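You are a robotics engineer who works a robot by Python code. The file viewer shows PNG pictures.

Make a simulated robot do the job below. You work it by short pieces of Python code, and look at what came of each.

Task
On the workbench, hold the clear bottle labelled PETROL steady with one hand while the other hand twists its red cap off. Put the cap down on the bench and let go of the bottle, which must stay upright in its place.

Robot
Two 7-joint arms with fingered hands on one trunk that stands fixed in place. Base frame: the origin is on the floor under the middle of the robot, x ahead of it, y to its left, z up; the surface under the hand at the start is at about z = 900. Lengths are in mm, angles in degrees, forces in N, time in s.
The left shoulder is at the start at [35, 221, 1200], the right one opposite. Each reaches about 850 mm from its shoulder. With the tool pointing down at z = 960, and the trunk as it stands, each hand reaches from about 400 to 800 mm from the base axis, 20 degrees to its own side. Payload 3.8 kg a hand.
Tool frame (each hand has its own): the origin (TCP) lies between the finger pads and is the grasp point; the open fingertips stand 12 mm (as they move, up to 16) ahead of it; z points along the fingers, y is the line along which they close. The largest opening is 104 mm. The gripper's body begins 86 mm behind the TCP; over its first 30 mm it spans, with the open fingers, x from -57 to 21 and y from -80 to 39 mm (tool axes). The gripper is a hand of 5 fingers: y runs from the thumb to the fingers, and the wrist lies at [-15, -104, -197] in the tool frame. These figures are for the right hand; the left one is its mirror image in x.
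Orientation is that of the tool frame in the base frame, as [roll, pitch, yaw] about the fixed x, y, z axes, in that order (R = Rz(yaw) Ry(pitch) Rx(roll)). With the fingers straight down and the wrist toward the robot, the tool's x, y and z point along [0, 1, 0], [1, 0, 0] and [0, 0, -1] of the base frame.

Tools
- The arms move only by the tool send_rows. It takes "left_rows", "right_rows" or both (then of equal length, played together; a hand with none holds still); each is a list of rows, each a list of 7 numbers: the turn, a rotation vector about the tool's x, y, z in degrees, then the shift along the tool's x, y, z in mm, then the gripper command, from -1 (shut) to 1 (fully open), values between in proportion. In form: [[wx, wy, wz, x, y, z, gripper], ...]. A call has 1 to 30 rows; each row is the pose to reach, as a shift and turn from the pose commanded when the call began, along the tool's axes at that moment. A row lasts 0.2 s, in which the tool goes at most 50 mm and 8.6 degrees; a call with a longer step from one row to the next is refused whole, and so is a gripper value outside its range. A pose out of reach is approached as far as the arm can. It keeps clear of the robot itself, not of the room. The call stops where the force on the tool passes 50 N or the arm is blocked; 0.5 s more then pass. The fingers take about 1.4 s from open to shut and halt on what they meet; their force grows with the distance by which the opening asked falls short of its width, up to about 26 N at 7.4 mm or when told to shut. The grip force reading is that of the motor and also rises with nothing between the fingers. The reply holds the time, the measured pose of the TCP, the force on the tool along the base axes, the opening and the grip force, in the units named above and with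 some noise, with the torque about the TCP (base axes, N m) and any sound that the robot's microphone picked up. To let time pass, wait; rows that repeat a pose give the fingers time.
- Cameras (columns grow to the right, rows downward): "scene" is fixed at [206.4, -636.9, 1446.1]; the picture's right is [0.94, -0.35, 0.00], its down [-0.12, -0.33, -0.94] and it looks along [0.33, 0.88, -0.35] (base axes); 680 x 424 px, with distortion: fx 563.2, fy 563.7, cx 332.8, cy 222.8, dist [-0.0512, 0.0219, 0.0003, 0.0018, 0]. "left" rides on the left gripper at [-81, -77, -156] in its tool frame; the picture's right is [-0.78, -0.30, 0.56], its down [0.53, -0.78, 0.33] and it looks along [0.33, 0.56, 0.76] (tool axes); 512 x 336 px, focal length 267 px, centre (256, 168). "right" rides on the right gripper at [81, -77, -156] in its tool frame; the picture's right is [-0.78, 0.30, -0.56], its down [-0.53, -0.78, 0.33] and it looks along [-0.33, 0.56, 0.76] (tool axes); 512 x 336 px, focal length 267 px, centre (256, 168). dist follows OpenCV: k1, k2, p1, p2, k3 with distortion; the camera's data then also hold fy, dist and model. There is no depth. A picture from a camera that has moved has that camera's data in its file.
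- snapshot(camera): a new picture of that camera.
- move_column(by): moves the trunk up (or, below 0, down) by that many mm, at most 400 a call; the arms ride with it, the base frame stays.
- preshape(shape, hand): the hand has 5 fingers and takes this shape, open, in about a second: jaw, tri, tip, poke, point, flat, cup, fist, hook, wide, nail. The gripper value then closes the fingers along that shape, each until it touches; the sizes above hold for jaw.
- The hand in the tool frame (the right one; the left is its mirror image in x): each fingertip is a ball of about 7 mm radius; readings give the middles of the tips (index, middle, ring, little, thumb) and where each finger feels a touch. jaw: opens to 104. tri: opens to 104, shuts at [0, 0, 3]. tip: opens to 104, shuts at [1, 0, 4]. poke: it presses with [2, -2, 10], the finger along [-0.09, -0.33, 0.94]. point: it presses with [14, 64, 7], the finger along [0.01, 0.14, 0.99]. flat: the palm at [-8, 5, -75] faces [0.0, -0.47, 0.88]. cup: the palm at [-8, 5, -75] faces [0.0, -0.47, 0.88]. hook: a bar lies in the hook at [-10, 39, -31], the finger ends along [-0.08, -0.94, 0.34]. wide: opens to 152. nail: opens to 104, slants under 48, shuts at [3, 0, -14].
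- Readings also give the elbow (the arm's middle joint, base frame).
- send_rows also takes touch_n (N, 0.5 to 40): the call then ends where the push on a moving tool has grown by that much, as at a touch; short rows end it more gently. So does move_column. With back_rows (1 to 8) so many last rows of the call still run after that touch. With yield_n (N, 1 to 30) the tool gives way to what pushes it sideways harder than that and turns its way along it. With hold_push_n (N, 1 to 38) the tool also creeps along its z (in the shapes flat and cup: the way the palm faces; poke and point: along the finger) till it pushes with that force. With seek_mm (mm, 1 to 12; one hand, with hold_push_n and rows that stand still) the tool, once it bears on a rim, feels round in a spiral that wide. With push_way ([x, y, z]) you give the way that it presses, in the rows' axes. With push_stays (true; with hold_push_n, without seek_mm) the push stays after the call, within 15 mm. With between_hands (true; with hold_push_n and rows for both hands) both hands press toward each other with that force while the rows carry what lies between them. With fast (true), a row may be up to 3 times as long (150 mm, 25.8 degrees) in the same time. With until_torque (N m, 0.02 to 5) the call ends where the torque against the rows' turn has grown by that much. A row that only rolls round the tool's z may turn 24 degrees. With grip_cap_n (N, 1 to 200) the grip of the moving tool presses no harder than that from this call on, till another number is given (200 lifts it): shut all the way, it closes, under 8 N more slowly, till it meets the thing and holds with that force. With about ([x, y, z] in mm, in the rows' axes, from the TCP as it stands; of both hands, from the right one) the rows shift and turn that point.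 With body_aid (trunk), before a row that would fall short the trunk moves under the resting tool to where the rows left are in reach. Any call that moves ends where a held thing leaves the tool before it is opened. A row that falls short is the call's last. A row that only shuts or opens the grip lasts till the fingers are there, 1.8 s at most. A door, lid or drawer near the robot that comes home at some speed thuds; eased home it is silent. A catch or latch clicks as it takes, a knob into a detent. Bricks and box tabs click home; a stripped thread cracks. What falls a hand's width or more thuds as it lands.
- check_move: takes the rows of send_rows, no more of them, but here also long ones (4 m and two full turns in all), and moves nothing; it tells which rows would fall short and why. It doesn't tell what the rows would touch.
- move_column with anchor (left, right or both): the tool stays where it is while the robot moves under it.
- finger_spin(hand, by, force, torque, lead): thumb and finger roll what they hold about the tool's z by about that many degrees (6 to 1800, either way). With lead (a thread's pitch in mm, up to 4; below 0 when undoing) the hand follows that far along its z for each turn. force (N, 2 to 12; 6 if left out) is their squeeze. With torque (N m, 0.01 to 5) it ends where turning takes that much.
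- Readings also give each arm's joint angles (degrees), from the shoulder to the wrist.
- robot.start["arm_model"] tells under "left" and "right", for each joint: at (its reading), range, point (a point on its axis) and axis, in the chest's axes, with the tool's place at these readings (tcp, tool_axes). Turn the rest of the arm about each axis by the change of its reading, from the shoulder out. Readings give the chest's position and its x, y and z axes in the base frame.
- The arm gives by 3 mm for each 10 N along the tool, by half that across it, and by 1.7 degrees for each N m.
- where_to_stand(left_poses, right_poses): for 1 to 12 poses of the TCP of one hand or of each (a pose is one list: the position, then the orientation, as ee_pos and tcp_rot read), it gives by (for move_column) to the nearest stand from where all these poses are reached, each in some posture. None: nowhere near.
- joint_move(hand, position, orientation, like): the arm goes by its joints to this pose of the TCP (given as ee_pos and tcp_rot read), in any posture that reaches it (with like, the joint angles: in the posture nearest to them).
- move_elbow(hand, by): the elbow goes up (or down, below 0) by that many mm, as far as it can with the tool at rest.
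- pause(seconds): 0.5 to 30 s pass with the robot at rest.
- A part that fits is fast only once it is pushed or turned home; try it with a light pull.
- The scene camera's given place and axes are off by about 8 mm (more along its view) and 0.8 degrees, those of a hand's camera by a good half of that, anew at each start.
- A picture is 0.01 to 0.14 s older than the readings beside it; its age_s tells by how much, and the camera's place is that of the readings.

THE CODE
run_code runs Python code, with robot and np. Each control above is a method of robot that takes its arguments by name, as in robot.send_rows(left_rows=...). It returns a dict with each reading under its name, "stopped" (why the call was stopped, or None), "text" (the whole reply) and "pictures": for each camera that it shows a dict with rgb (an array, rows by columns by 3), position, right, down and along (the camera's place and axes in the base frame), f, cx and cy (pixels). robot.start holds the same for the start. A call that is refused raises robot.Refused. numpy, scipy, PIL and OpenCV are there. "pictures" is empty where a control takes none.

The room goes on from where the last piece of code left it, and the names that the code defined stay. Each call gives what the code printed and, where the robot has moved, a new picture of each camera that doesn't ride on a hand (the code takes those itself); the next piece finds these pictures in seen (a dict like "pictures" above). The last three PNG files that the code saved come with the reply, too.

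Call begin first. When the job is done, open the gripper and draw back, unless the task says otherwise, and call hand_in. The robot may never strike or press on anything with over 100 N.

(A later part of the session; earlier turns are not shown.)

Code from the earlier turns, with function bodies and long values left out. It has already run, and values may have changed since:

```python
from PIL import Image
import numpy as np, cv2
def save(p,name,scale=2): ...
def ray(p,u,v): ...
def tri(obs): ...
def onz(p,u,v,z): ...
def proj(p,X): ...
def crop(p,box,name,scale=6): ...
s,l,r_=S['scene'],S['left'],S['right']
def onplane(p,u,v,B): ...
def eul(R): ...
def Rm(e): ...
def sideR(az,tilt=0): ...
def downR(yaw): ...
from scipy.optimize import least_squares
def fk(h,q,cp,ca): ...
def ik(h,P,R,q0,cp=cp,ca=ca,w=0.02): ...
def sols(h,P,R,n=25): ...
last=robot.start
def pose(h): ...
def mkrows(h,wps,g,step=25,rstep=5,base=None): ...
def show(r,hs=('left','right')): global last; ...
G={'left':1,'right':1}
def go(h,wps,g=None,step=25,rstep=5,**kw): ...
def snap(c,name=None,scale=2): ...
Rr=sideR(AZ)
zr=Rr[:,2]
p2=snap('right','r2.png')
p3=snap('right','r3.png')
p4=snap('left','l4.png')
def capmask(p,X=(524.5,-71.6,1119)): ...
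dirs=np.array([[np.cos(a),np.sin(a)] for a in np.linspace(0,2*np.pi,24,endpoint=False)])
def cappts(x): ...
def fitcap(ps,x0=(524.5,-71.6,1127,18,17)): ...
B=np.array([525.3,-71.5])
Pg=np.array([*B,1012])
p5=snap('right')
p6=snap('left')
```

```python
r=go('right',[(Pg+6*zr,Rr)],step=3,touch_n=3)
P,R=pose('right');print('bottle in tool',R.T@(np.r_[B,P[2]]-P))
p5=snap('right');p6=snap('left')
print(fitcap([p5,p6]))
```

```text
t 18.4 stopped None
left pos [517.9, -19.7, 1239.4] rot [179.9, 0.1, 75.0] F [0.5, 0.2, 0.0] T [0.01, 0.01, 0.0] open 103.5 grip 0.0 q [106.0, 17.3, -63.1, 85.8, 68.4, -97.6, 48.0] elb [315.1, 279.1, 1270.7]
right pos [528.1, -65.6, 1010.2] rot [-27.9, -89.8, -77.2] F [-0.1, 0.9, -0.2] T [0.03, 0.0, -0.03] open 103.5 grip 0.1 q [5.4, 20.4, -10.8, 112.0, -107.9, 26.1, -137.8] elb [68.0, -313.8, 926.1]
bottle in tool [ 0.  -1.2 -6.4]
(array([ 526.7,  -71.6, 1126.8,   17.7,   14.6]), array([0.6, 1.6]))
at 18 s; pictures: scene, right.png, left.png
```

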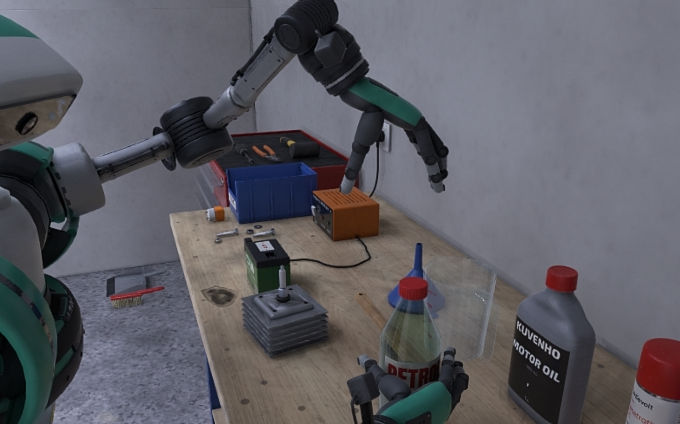

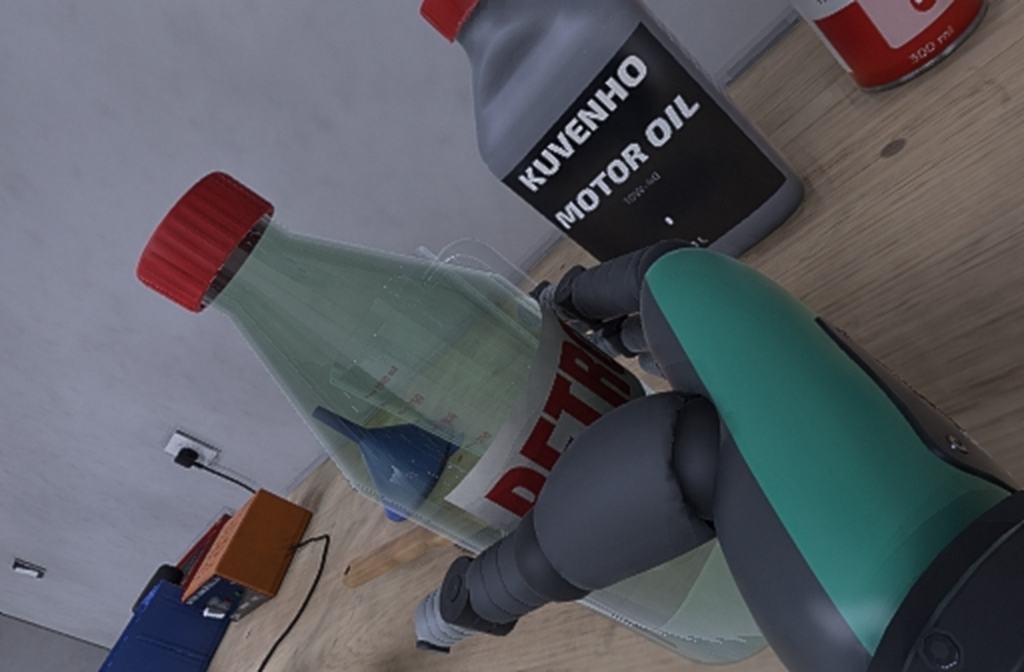

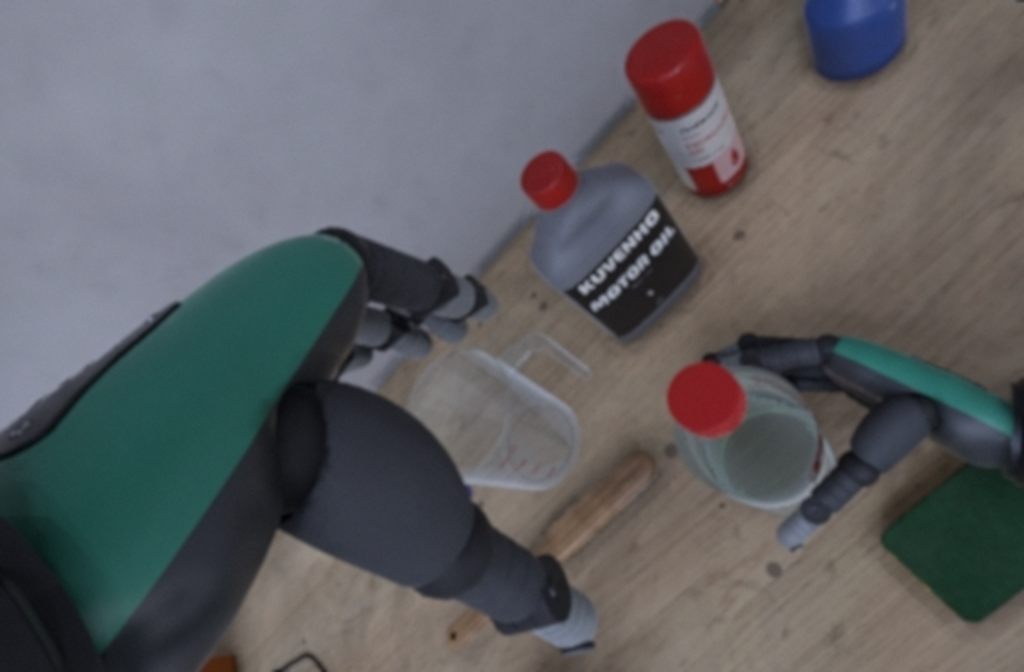

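```python
def grip(h,g,n=1,**kw):
    G[h]=g
    r=robot.send_rows(**{h+'_rows':[[0,0,0,0,0,0,g]]*n},**kw);show(r,(h,));return r
r=grip('right',0.68)
r=grip('right',-1,3,grip_cap_n=5)
print([x for x in r['text'].split('\n') if x.startswith('right')])
p5=snap('right');p6=snap('left')
print(fitcap([p5,p6]))
```

```text
t 19.5 stopped None
right pos [528.0, -65.8, 1010.1] rot [-27.9, -89.8, -77.2] F [-1.4, 0.8, -0.6] T [0.0, 0.01, -0.01] open 86.3 grip 0.1 q [5.3, 20.4, -10.8, 112.0, -107.9, 26.1, -137.8] elb [68.0, -313.8, 926.1]
t 21.1 stopped None
right pos [527.8, -65.6, 1010.1] rot [6.6, -89.8, -111.7] F [-0.3, -0.2, -0.4] T [-0.09, -0.07, -0.01] open 71.6 grip 5.4 q [5.3, 20.5, -10.9, 112.0, -107.8, 26.0, -138.0] elb [68.0, -313.8, 926.1]
['right_ee_pos: [527.8, -65.6, 1010.1]', 'right_tcp_rot: [6.6, -89.8, -111.7]', 'right_wrist_force: [-0.3, -0.2, -0.4]', 'right_mean force: [0.05, 0.18, 0.01]', 'right_ft_torque: [-0.09, -0.07, -0.01]', 'right_opening: 71.6', 'right_grasp_force: 5.4', 'right_shape: jaw', 'right_fingertips: [[6.1, 43.9, 3.9], [-11.2, 42.7, 3.6], [-26.6, 43.4, -0.6], [-42.6, 45.9, -14.0], [-0.4, -42.3, 2.8]]', 'right_touch: [[7.0, 40.0, -5.4], [-11.2, 37.7, 2.3], [-27.5, 39.8, -2.0], [-43.2, 37.4, -21.9], [-0.2, -36.6, -1.7]]', 'right_joint angles: [5.3, 20.5, -10.9, 112.0, -107.8, 26.0, -138.0]', 'right_elbow: [68.0, -313.8, 926.1]', "right joints allow a turn about the tool's z of: [340.0, 0.0]"]
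(array([ 526.6,  -71.7, 1126.8,   17.7,   14.7]), array([0.5, 1.3]))
at 21 s; pictures: scene, right.png, left.png
```

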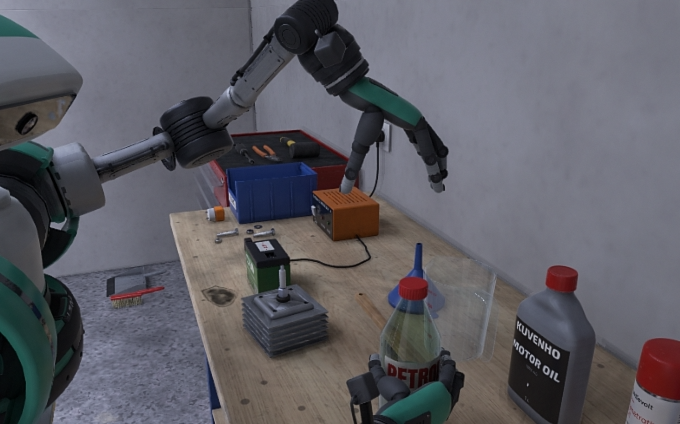

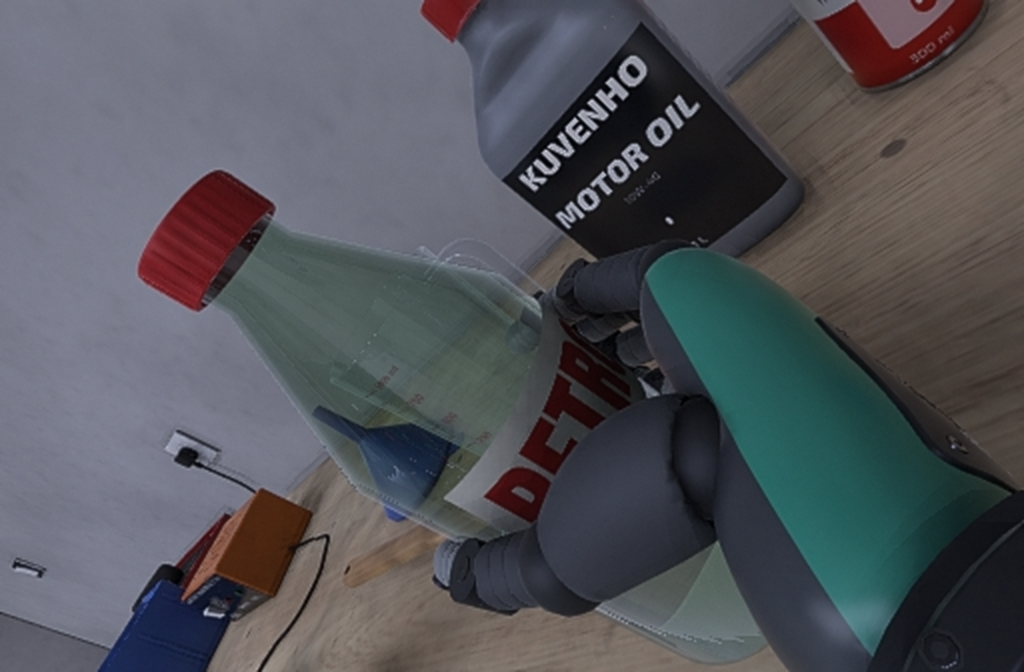

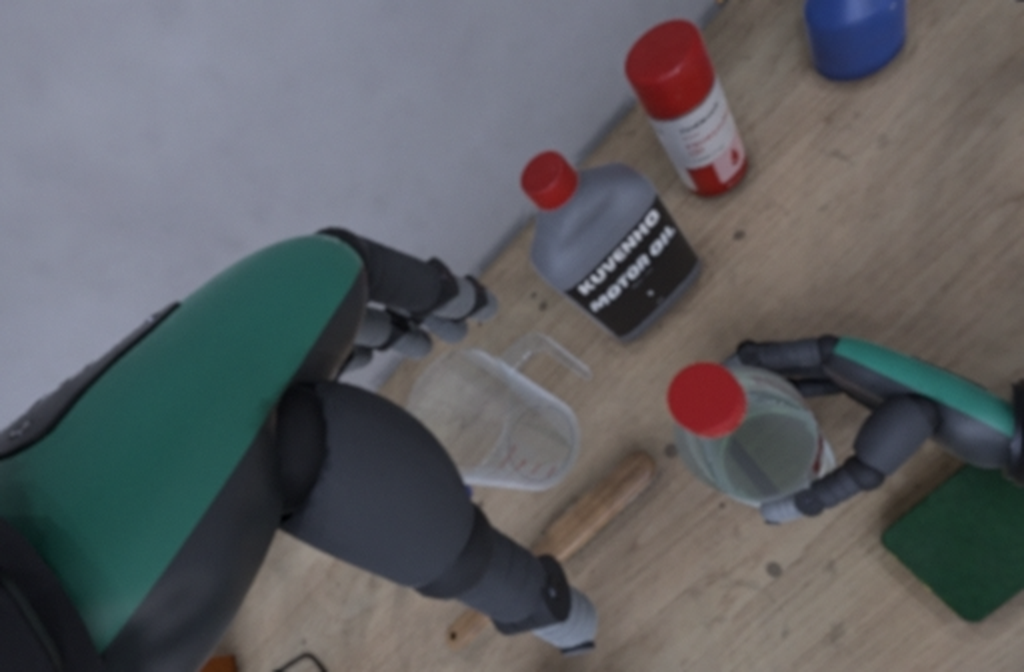

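```python
def tt(r,h): print([x for x in r['text'].split('\n') if (x.startswith(h) and any(k in x for k in ['touch','fingertips','allow','mean'])) or not (x.startswith('left') or x.startswith('right') or x.startswith('chest ax') or x.startswith('time') or x.startswith('trunk'))])
r=grip('right',-1,4,grip_cap_n=12);tt(r,'right')
p5=snap('right');p6=snap('left');print(fitcap([p5,p6]))
r=grip('right',-1,4,grip_cap_n=20);tt(r,'right')
p5=snap('right');p6=snap('left');print(fitcap([p5,p6]))
```

```text
t 21.9 stopped None
right pos [528.2, -65.9, 1010.1] rot [109.8, -89.7, 145.1] F [0.8, 0.1, 0.3] T [-0.12, -0.16, 0.02] open 71.6 grip 12.3 q [5.4, 20.5, -10.9, 112.0, -107.7, 25.9, -138.2] elb [68.0, -313.8, 926.1]
['right_mean force: [0.23, -0.28, -0.12]', 'right_fingertips: [[6.3, 43.5, 4.8], [-11.2, 42.7, 3.6], [-28.0, 44.0, 0.3], [-41.7, 46.6, -14.5], [0.2, -42.1, 2.9]]', 'right_touch: [[7.0, 39.8, -4.9], [-11.2, 37.9, 3.1], [-26.7, 38.8, -1.7], [-42.2, 35.2, -25.6], [-0.2, -38.0, -1.6]]', "right joints allow a turn about the tool's z of: [340.0, 0.0]", 'chest position: [-4.1, -1.1, 1203.6]']
(array([ 526.9,  -71.9, 1126.9,   17.8,   14.6]), array([0.6, 1.3]))
t 22.9 stopped None
right pos [528.1, -65.7, 1010.4] rot [104.9, -89.6, 150.0] F [-0.2, -0.1, -0.5] T [-0.11, -0.16, 0.01] open 68.2 grip 20.2 q [5.4, 20.6, -10.9, 112.0, -107.6, 26.0, -138.3] elb [68.0, -313.8, 926.1]
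['right_mean force: [1.0, -0.28, -0.11]', 'right_fingertips: [[5.0, 42.3, 3.6], [-11.4, 42.2, 4.9], [-27.8, 41.9, 0.6], [-42.6, 45.5, -13.6], [1.8, -41.3, 3.0]]', 'right_touch: [[5.5, 39.7, -5.2], [-11.0, 38.6, 1.5], [-28.6, 39.2, -1.7], [-43.8, 37.4, -21.5], [1.2, -36.9, -1.2]]', "right joints allow a turn about the tool's z of: [340.0, 0.0]", 'chest position: [-4.2, -1.0, 1203.6]']
(array([ 528. ,  -73.3, 1127.2,   17.8,   14.2]), array([0.7, 1.3]))
at 23 s; pictures: scene, right.png, left.png
```

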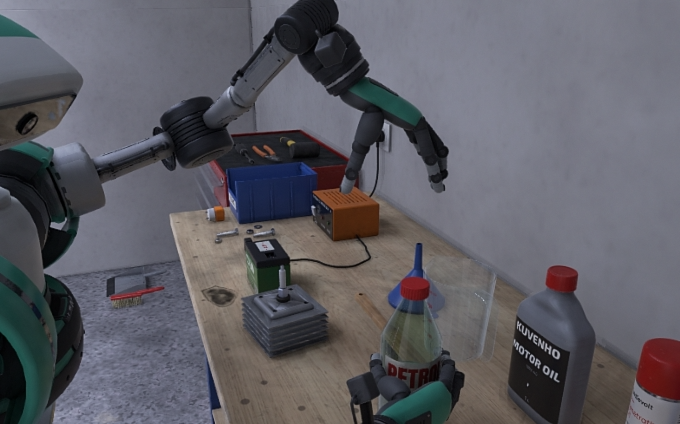

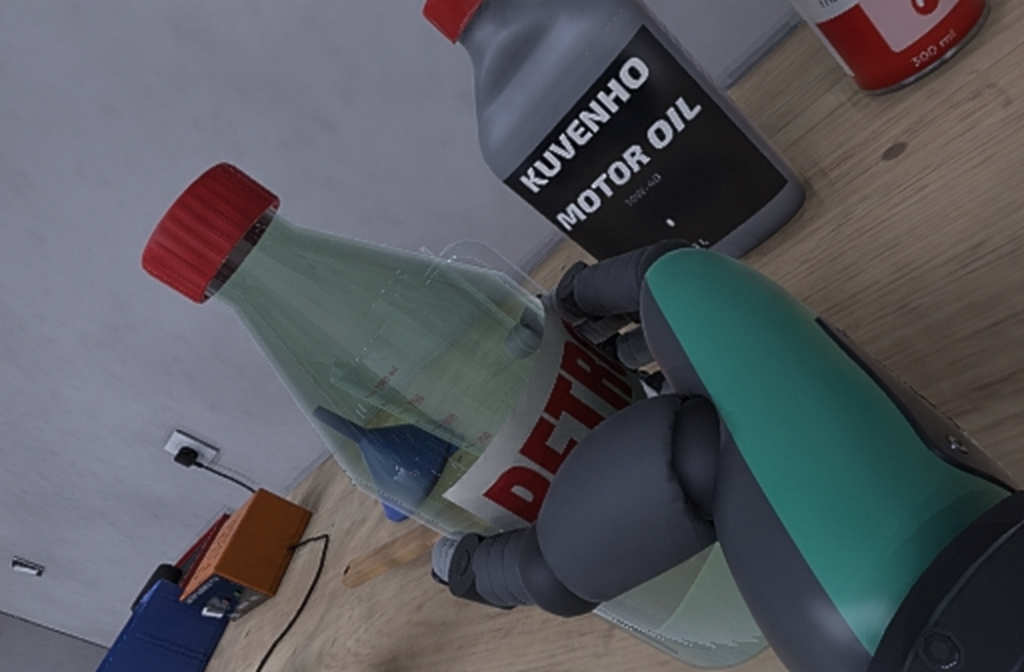

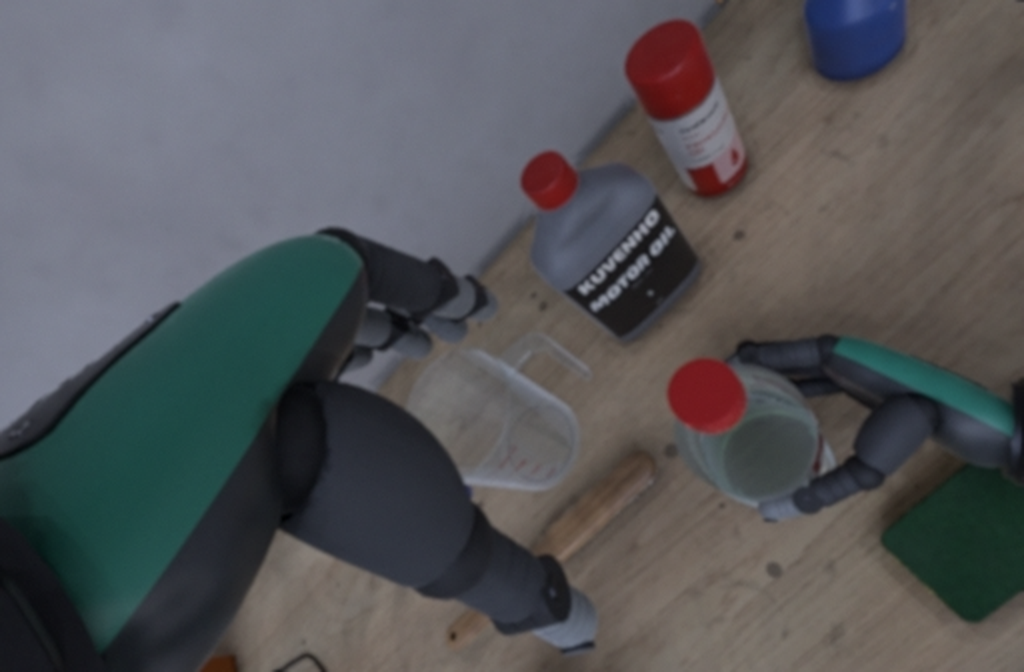

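```python
C=np.array([527.5,-73.2])
r=robot.preshape(shape='tri',hand='left');show(r,('left',));tt(r,'left')
r=go('left',[([*C,1170],downR(30))],g=0.3,step=15,rstep=5);tt(r,'left')
for y1 in [0,90,120,150]:
    rows=mkrows('left',[([*C,1123],downR(30)),([*C,1123],downR(y1))],0.3,25,8)
    print(y1,robot.check_move(left_rows=rows)['text'])
p6=snap('left');p5=snap('right');print(fitcap([p5,p6]))
```

```text
t 23.8 stopped None
left pos [517.7, -19.7, 1239.4] rot [179.9, 0.1, 75.0] F [0.5, -0.2, -0.3] T [0.01, 0.02, 0.03] open 102.1 grip 0.1 q [106.0, 17.3, -63.1, 85.8, 68.4, -97.6, 48.0] elb [315.1, 279.1, 1270.7]
['left_fingertips: [[-8.2, 57.9, 2.3], [9.6, 59.0, 4.3], [25.1, -8.3, -51.2], [36.3, -8.7, -54.6], [0.1, -58.7, 2.2]]', 'chest position: [-4.4, -1.0, 1203.6]']
t 26.3 stopped None
left pos [530.2, -74.4, 1172.7] rot [-179.6, 0.1, 29.8] F [0.5, -0.4, -0.3] T [-0.02, 0.01, 0.03] open 67.3 grip 0.0 q [94.4, 12.3, -59.1, 75.6, 80.6, -83.0, 0.5] elb [328.6, 261.2, 1209.7]
right pos [527.9, -65.7, 1010.3] rot [137.7, -89.7, 117.2] F [0.1, -0.8, -0.3] T [-0.1, -0.09, 0.03] open 68.1 grip 20.1 q [5.4, 20.5, -10.9, 112.0, -108.0, 26.1, -138.0] elb [68.0, -313.8, 926.1]
['left_fingertips: [[-8.4, 41.1, 4.0], [8.9, 41.0, 3.6], [25.2, -6.3, -54.5], [35.7, -7.6, -62.2], [0.0, -42.1, 2.7]]', "left joints allow a turn about the tool's z of: [50.0, -120.0]", 'chest position: [-4.3, -1.0, 1203.6]']
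0 every row is in reach
left fingertips at the last pose, as now bent (base frame): [[518.0, -115.0, 1118.0], [536.0, -115.0, 1118.0], [552.0, -66.0, 1177.0], [563.0, -65.0, 1184.0], [527.0, -32.0, 1119.0]]
90 every row is in reach
left fingertips at the last pose, as now bent (base frame): [[568.0, -83.0, 1118.0], [568.0, -65.0, 1118.0], [519.0, -48.0, 1177.0], [518.0, -37.0, 1184.0], [485.0, -74.0, 1119.0]]
120 every row is in reach
left fingertips at the last pose, as now bent (base frame): [[567.0, -61.0, 1118.0], [558.0, -45.0, 1118.0], [508.0, -55.0, 1177.0], [502.0, -46.0, 1184.0], [490.0, -95.0, 1119.0]]
150 every row is in reach
left fingertips at the last pose, as now bent (base frame): [[555.0, -43.0, 1118.0], [539.0, -34.0, 1118.0], [501.0, -67.0, 1177.0], [491.0, -62.0, 1184.0], [506.0, -110.0, 1119.0]]
(array([ 528.3,  -72.3, 1127.6,   17.8,   14.7]), array([1. , 2.1]))
at 26 s; pictures: scene, left.png, right.png
```

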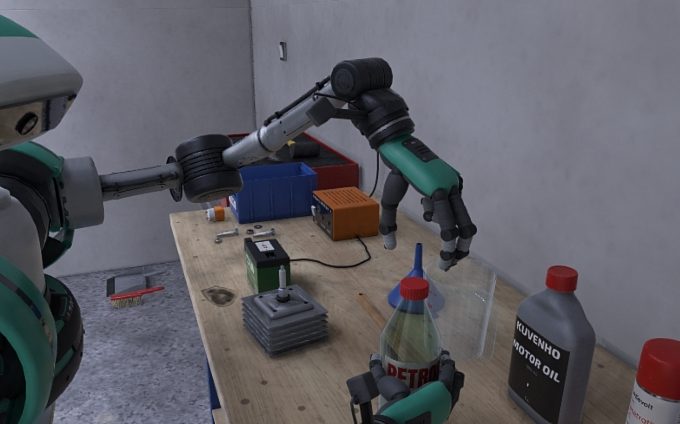

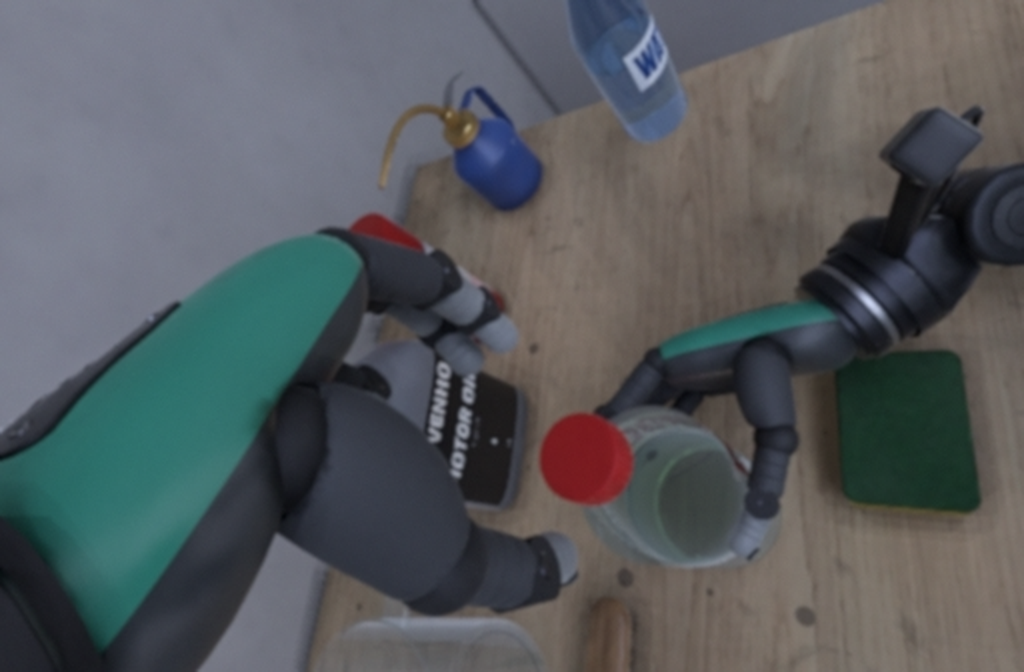

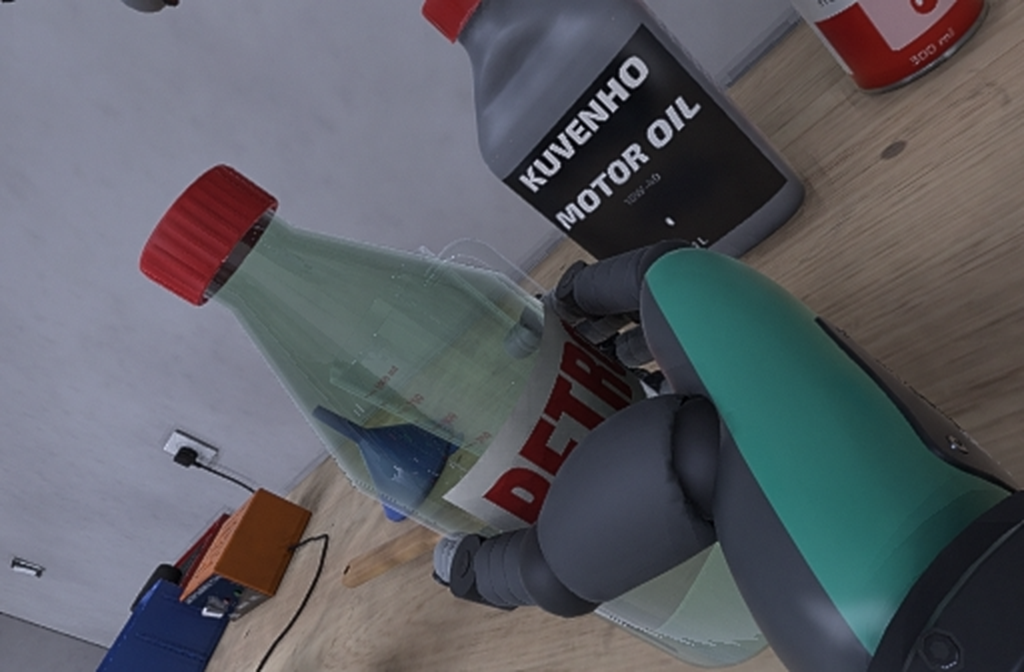

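```python
C=np.array([527.5,-72.5])
r=go('left',[([*C,1142],downR(25))],step=8,touch_n=3)
r=go('left',[([*C,1123],downR(25))],step=4,touch_n=3)
p6=snap('left');p5=snap('right');p7=robot.snapshot(camera='scene')['pictures']['scene'];crop(p7,(350,220,480,340),'a.png',7)
print(fitcap([p5,p6]))
P,R=pose('left')
for t in last['left_fingertips']: print(P+R@t, proj(p6,P+R@t)*2, proj(p5,P+R@t)*2)
```

```text
t 28.0 stopped None
left pos [527.3, -73.0, 1139.9] rot [179.8, -0.2, 25.1] F [0.6, 0.4, 1.5] T [0.0, 0.01, -0.02] open 67.3 grip 0.0 q [91.0, 14.9, -60.5, 79.0, 82.2, -79.7, -3.9] elb [325.0, 271.2, 1192.0]
right pos [527.7, -65.3, 1010.4] rot [-102.5, -89.8, -2.5] F [-1.0, 0.2, 1.2] T [-0.04, 0.03, -0.03] open 67.7 grip 20.1 q [5.4, 20.3, -10.7, 112.4, -108.8, 26.4, -136.9] elb [66.1, -316.6, 923.1]
t 29.4 stopped None
left pos [525.9, -72.4, 1122.3] rot [179.9, 0.2, 25.2] F [0.3, 0.2, -0.1] T [-0.01, 0.02, -0.01] open 67.3 grip 0.0 q [89.3, 15.4, -61.1, 79.8, 81.5, -78.8, -3.9] elb [324.8, 272.2, 1182.2]
right pos [527.7, -65.5, 1010.4] rot [-102.5, -89.8, -2.5] F [-1.1, 1.6, 1.9] T [-0.04, 0.06, -0.03] open 67.8 grip 20.3 q [5.4, 20.3, -10.7, 112.4, -108.8, 26.4, -136.9] elb [66.1, -316.6, 923.1]
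(array([ 528.4,  -71.9, 1126.8,   18. ,   14.9]), array([1.2, 3.3]))
[ 535.8 -113.2 1118.4] [510.7 334.5] [278.3 113.7]
[ 551.4 -105.7 1118.7] [477.4 357.1] [293.8 113.4]
[ 546.2  -55.8 1176.7] [354.8 457.9] [ 33.9 118.4]
[ 555.1  -50.1 1184.4] [308.6 475. ] [ 28.6 104.9]
[ 508.   -34.3 1119.5] [566.  552.4] [134.6 354. ]
at 29 s; pictures: scene, left.png, right.png, a.png
```

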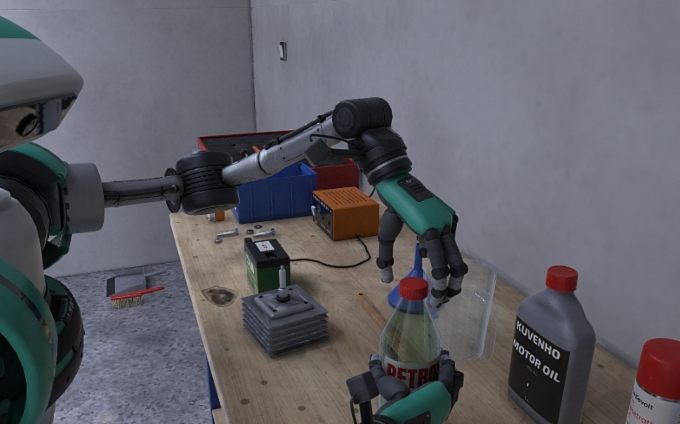

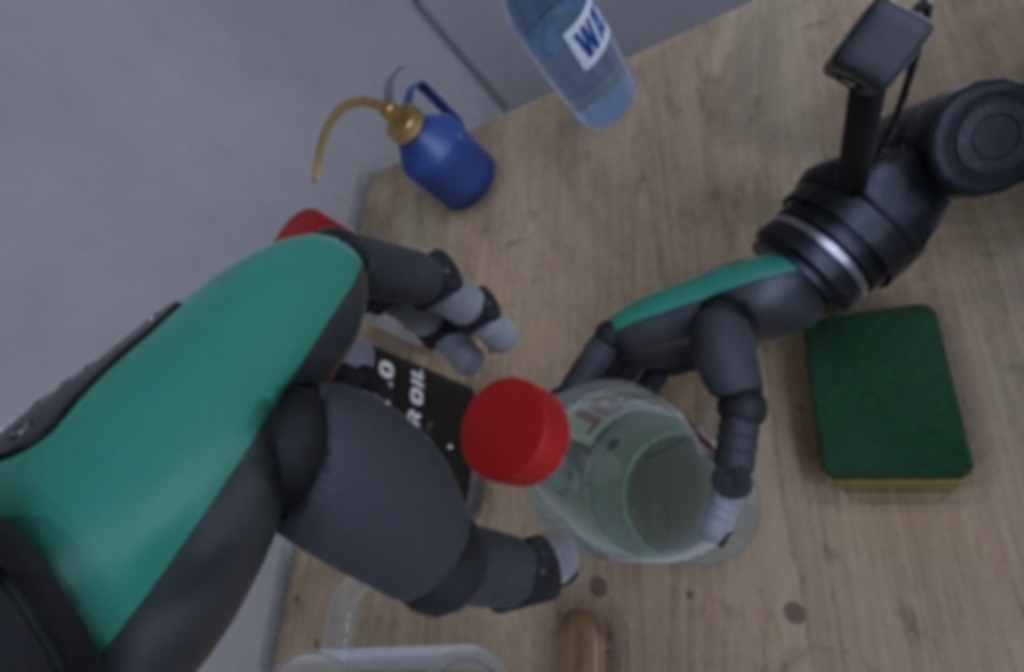

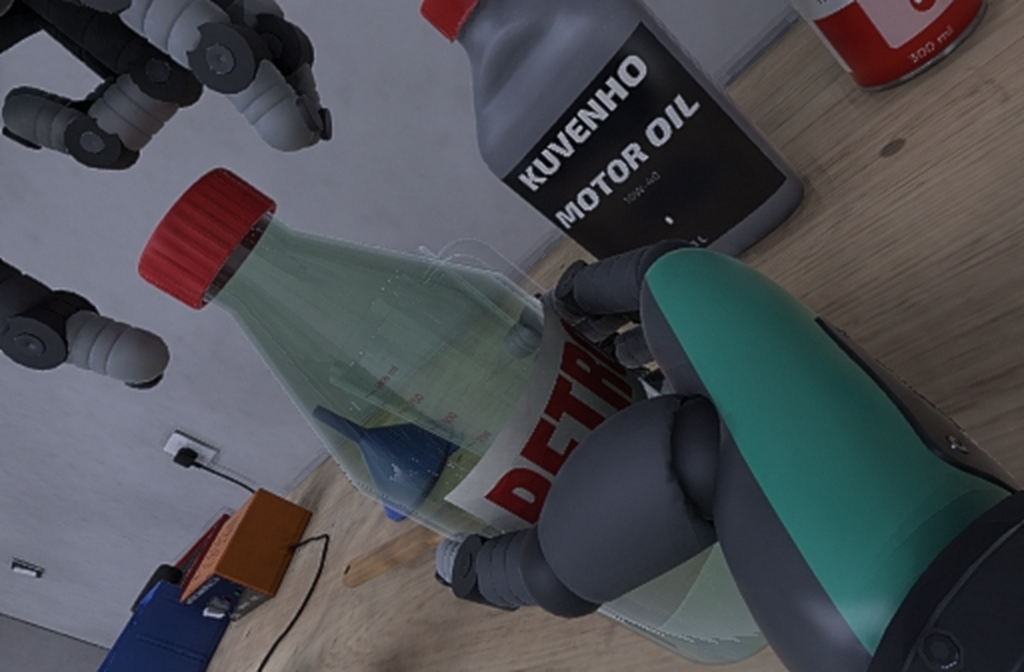

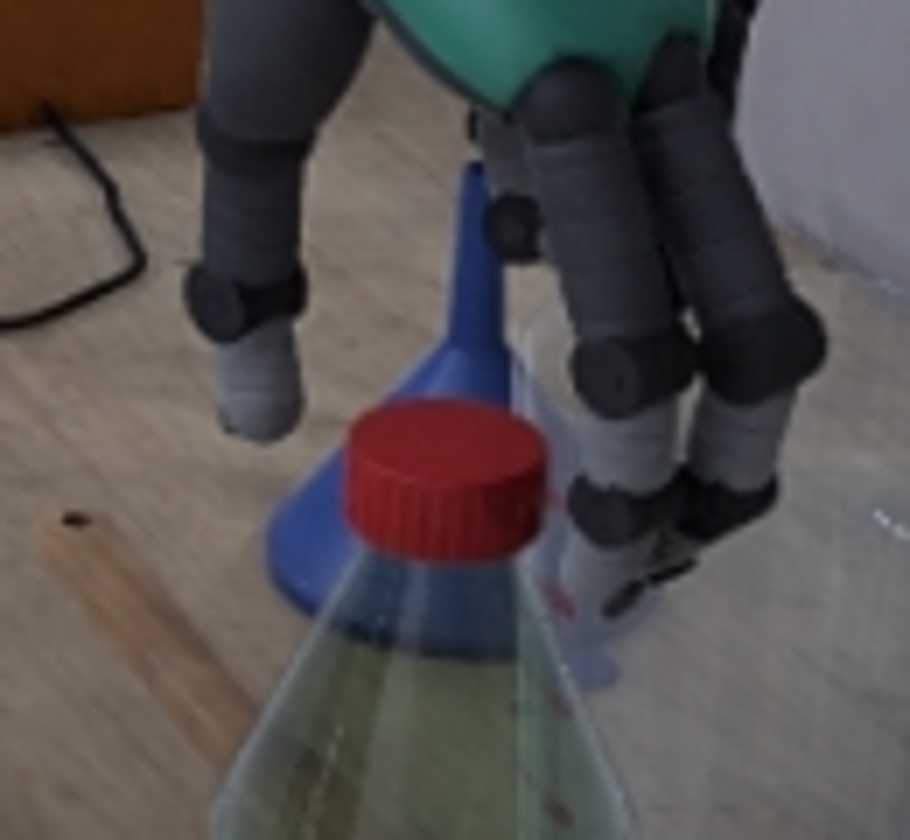

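```python
r=grip('left',-0.15)
r=grip('left',-1,4,grip_cap_n=5);show(r);tt(r,'left')
p6=snap('left');p5=snap('right')
```

```text
t 30.8 stopped None
left pos [525.9, -72.3, 1122.1] rot [179.9, 0.2, 25.2] F [-0.2, -0.3, -0.3] T [0.0, -0.03, -0.01] open 42.8 grip 0.0 q [89.3, 15.4, -61.1, 79.9, 81.5, -78.8, -3.9] elb [321.9, 272.5, 1183.4]
t 32.7 stopped None
left pos [526.0, -72.3, 1121.9] rot [179.9, 0.2, 25.2] F [-0.3, -0.2, -0.3] T [0.01, -0.03, -0.03] open 31.9 grip 3.9 q [89.3, 15.4, -61.1, 79.8, 81.5, -78.8, -4.0] elb [321.9, 272.5, 1183.4]
t 32.7 stopped None
left pos [526.0, -72.3, 1121.9] rot [179.9, 0.2, 25.2] F [-0.3, -0.2, -0.3] T [0.01, -0.03, -0.03] open 31.9 grip 3.9 q [89.3, 15.4, -61.1, 79.8, 81.5, -78.8, -4.0] elb [321.9, 272.5, 1183.4]
right pos [527.7, -65.3, 1010.3] rot [-116.3, -89.9, 11.3] F [-0.9, 1.1, 1.3] T [-0.09, 0.03, -0.01] open 67.3 grip 19.6 q [5.4, 20.4, -10.7, 112.3, -108.7, 26.3, -137.1] elb [67.2, -316.4, 924.5]
['left_mean force: [0.34, -0.35, 0.05]', 'left_fingertips: [[-8.4, 23.0, 4.1], [8.9, 22.6, 3.6], [25.1, -5.5, -62.6], [36.8, -7.0, -67.7], [-0.2, -22.5, 3.7]]', 'left_touch: [[-6.4, 18.6, 4.3], [7.2, 17.7, 3.6], -, -, [-0.5, -15.9, 2.6]]', "left joints allow a turn about the tool's z of: [60.0, -140.0]", 'chest position: [-4.2, -0.3, 1202.4]']
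at 33 s; pictures: scene, left.png, right.png
```

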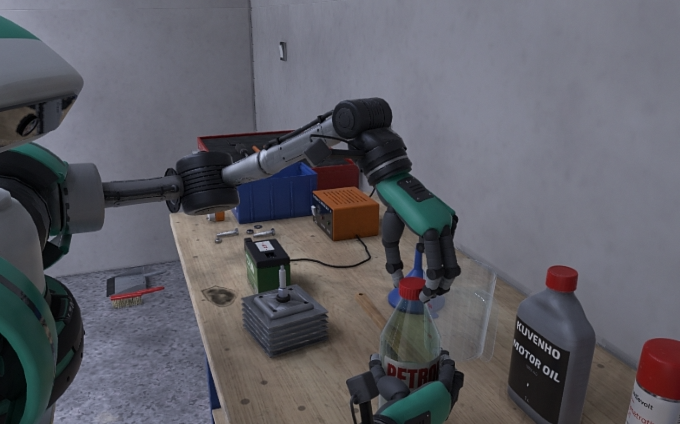

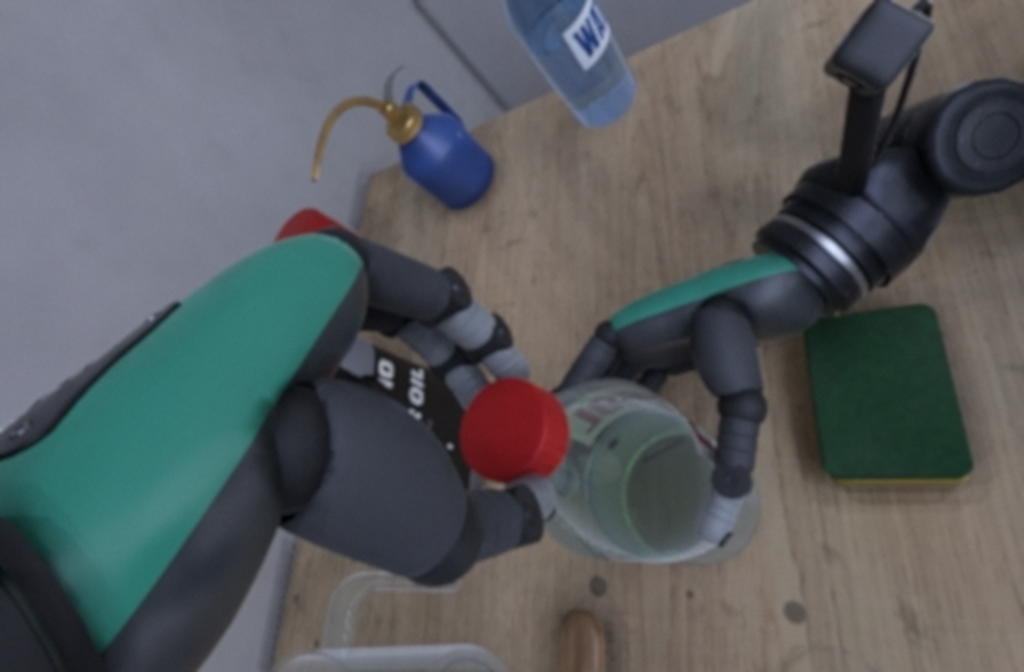

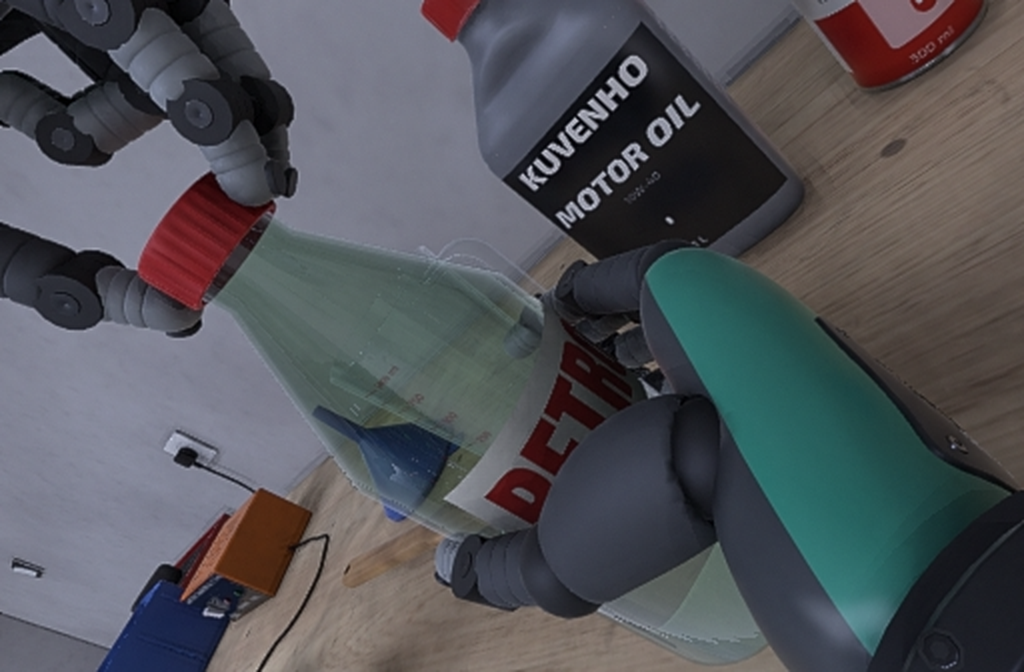

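```python
r=grip('left',-1,4,grip_cap_n=200);tt(r,'left')
for i in range(3):
    rows=[[0,0,-2.0*k,0,0,0,-1] for k in range(1,5)]
    r=robot.send_rows(left_rows=rows,until_torque=1.2);show(r);tt(r,'left')
p6=snap('left');p5=snap('right')
```

```text
t 33.6 stopped None
left pos [526.1, -72.3, 1122.0] rot [179.9, 0.2, 25.2] F [0.4, -2.0, -0.1] T [-0.01, 0.01, -0.02] open 26.1 grip 25.5 q [89.3, 15.4, -61.1, 79.8, 81.5, -78.8, -3.9] elb [321.9, 272.5, 1183.4]
['left_mean force: [0.85, -0.06, 0.25]', 'left_fingertips: [[-8.2, 23.6, 3.7], [9.3, 20.4, 3.2], [24.9, -4.5, -64.2], [36.6, -5.9, -70.2], [0.6, -20.4, 2.7]]', 'left_touch: [[-7.9, 18.9, 4.4], [6.3, 17.3, 2.6], -, -, [-0.8, -16.2, 3.0]]', "left joints allow a turn about the tool's z of: [60.0, -140.0]", 'chest position: [-4.2, -0.3, 1202.4]']
t 35.4 stopped None
left pos [526.2, -72.8, 1124.5] rot [179.7, 0.2, 32.7] F [-1.4, 0.7, -1.2] T [0.0, 0.03, -0.16] open 25.0 grip 26.0 q [89.5, 16.4, -62.1, 83.1, 77.1, -78.2, 5.7] elb [322.5, 279.2, 1186.5]
right pos [527.8, -65.3, 1010.5] rot [-69.3, -89.9, -35.5] F [0.8, 0.3, 0.0] T [-0.04, -0.02, 0.2] open 66.6 grip 19.9 q [5.6, 20.6, -10.8, 112.1, -107.8, 26.4, -137.6] elb [65.0, -317.9, 924.4]
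['left_fingertips: [[-9.7, 21.5, 3.8], [9.2, 20.6, 4.3], [25.2, -3.8, -65.9], [36.6, -5.9, -71.0], [1.8, -20.3, 3.2]]', 'left_touch: [[-7.6, 19.0, 4.0], [7.1, 18.0, 4.5], -, -, [1.6, -14.9, 2.8]]', "left joints allow a turn about the tool's z of: [70.0, -130.0]", 'chest position: [-4.1, -0.4, 1202.4]']
t 36.7 stopped None
left pos [528.0, -71.0, 1123.4] rot [179.7, 0.2, 40.3] F [0.2, 0.0, -3.5] T [-0.04, 0.0, -0.38] open 24.5 grip 26.2 q [90.1, 16.9, -63.2, 85.8, 72.8, -78.8, 15.3] elb [323.0, 279.7, 1183.9]
right pos [527.9, -65.2, 1010.6] rot [-34.5, -89.9, -69.9] F [0.7, 0.8, 1.0] T [-0.06, 0.06, 0.45] open 66.6 grip 20.1 q [5.8, 20.9, -10.9, 112.0, -107.0, 26.6, -138.1] elb [67.5, -318.9, 923.4]
['left_fingertips: [[-10.2, 22.0, 3.8], [9.8, 21.8, 4.0], [25.2, -3.8, -65.9], [36.6, -5.9, -71.0], [5.0, -20.6, 2.3]]', 'left_touch: [[-8.2, 18.2, 4.2], [8.5, 17.9, 4.1], -, -, [3.5, -15.2, 2.7]]', "left joints allow a turn about the tool's z of: [80.0, -120.0]", 'chest position: [-4.6, -0.4, 1203.3]']
t 37.9 stopped None
left pos [526.2, -72.5, 1123.2] rot [179.9, 0.2, 48.1] F [-0.8, 0.2, -1.1] T [0.02, 0.0, -0.45] open 24.1 grip 25.9 q [90.9, 16.6, -64.5, 87.6, 68.5, -80.4, 24.8] elb [322.5, 279.8, 1190.4]
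right pos [528.0, -65.5, 1010.6] rot [-32.5, -89.7, -71.8] F [1.7, 0.2, -0.9] T [0.05, 0.08, 0.46] open 67.0 grip 19.6 q [5.9, 20.9, -10.9, 111.9, -106.8, 26.7, -138.1] elb [67.5, -318.9, 923.4]
['left_fingertips: [[-10.3, 20.8, 3.9], [9.8, 21.8, 4.0], [25.2, -3.8, -65.9], [36.6, -5.9, -71.0], [2.1, -20.0, 2.7]]', 'left_touch: [[-8.1, 18.4, 3.4], [7.2, 17.6, 4.1], -, -, [1.6, -16.0, 3.7]]', "left joints allow a turn about the tool's z of: [80.0, -110.0]", 'chest position: [-4.8, -0.5, 1203.3]']
at 38 s; pictures: scene, left.png, right.png
```

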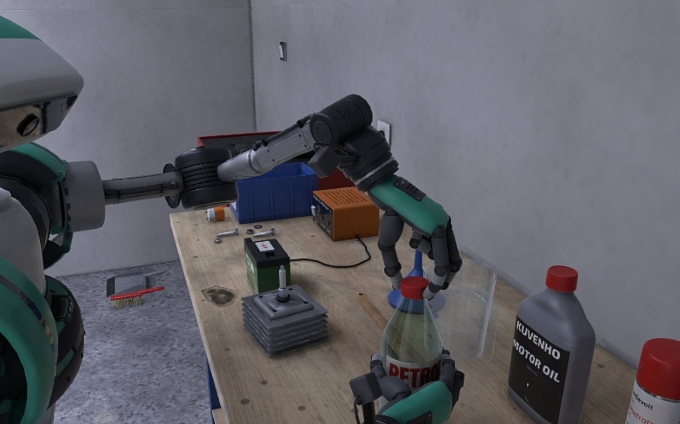

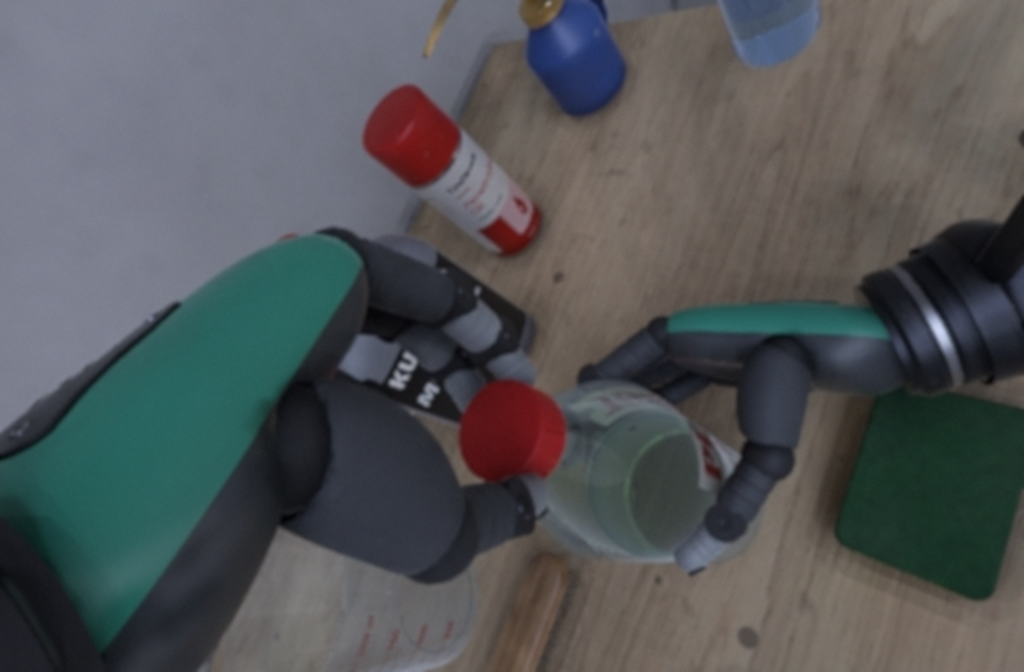

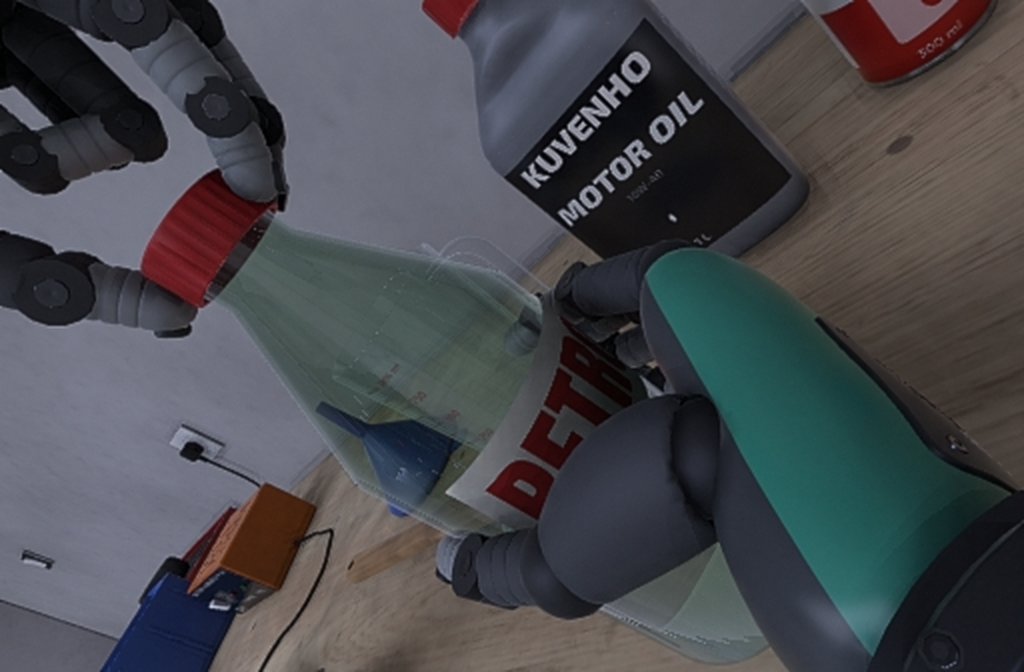

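```python
def brief(r):
    global last; last=r
    print('t',r['time'],r['stopped'],'L',r['left_ee_pos'],'yaw',r['left_tcp_rot'][2],'F',r['left_wrist_force'],'T',r['left_ft_torque'],'op',r['left_opening'],r['left_grasp_force'],'| R F',r['right_wrist_force'],'T',r['right_ft_torque'])
for i in range(4):
    rows=[[0,0,-2.5*k,0,0,0,-1] for k in range(1,5)]
    r=robot.send_rows(left_rows=rows,until_torque=1.2);brief(r)
    p5=robot.snapshot(camera='right')['pictures']['right'];crop(p5,(40,60,170,190),f'k{i}.png',4)
tt(r,'left')
W=Image.new('RGB',(1040,1040))
for i in range(4): W.paste(Image.open(f'k{i}.png'),(520*(i%2),520*(i//2)))
W.save('w.png')
p6=snap('left');p5=snap('right')
```

```text
t 39.1 None L [526.3, -72.3, 1123.6] yaw 59.4 F [-0.3, 2.2, -0.4] T [0.03, -0.03, 0.02] op 25.1 22.4 | R F [0.7, 0.1, 3.3] T [0.05, 0.03, -0.01]
t 40.5 None L [526.2, -72.0, 1123.3] yaw 68.9 F [-1.1, -0.6, -0.6] T [0.0, 0.0, -0.02] op 25.9 22.2 | R F [1.3, 1.4, 0.8] T [-0.03, 0.01, 0.01]
t 41.7 None L [528.1, -71.8, 1123.9] yaw 78.8 F [-1.2, -1.6, 0.0] T [0.02, 0.01, -0.07] op 25.3 17.8 | R F [0.3, 1.3, 1.2] T [-0.07, 0.01, 0.05]
t 42.8 None L [527.2, -72.5, 1124.2] yaw 88.8 F [-1.2, -1.2, -0.4] T [0.06, 0.03, -0.03] op 25.7 17.5 | R F [2.1, 1.2, 0.7] T [-0.01, 0.04, 0.07]
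['left_fingertips: [[-9.0, 21.7, 4.1], [8.3, 21.3, 4.4], [25.2, -3.8, -65.9], [36.6, -5.9, -71.0], [0.4, -22.9, 3.0]]', 'left_touch: [[-7.5, 17.7, 3.3], [5.7, 17.1, 3.8], -, -, [-0.1, -17.4, 3.1]]', "left joints allow a turn about the tool's z of: [120.0, -70.0]", 'chest position: [-4.3, -0.0, 1202.8]']
at 43 s; pictures: scene, w.png, left.png, right.png
```

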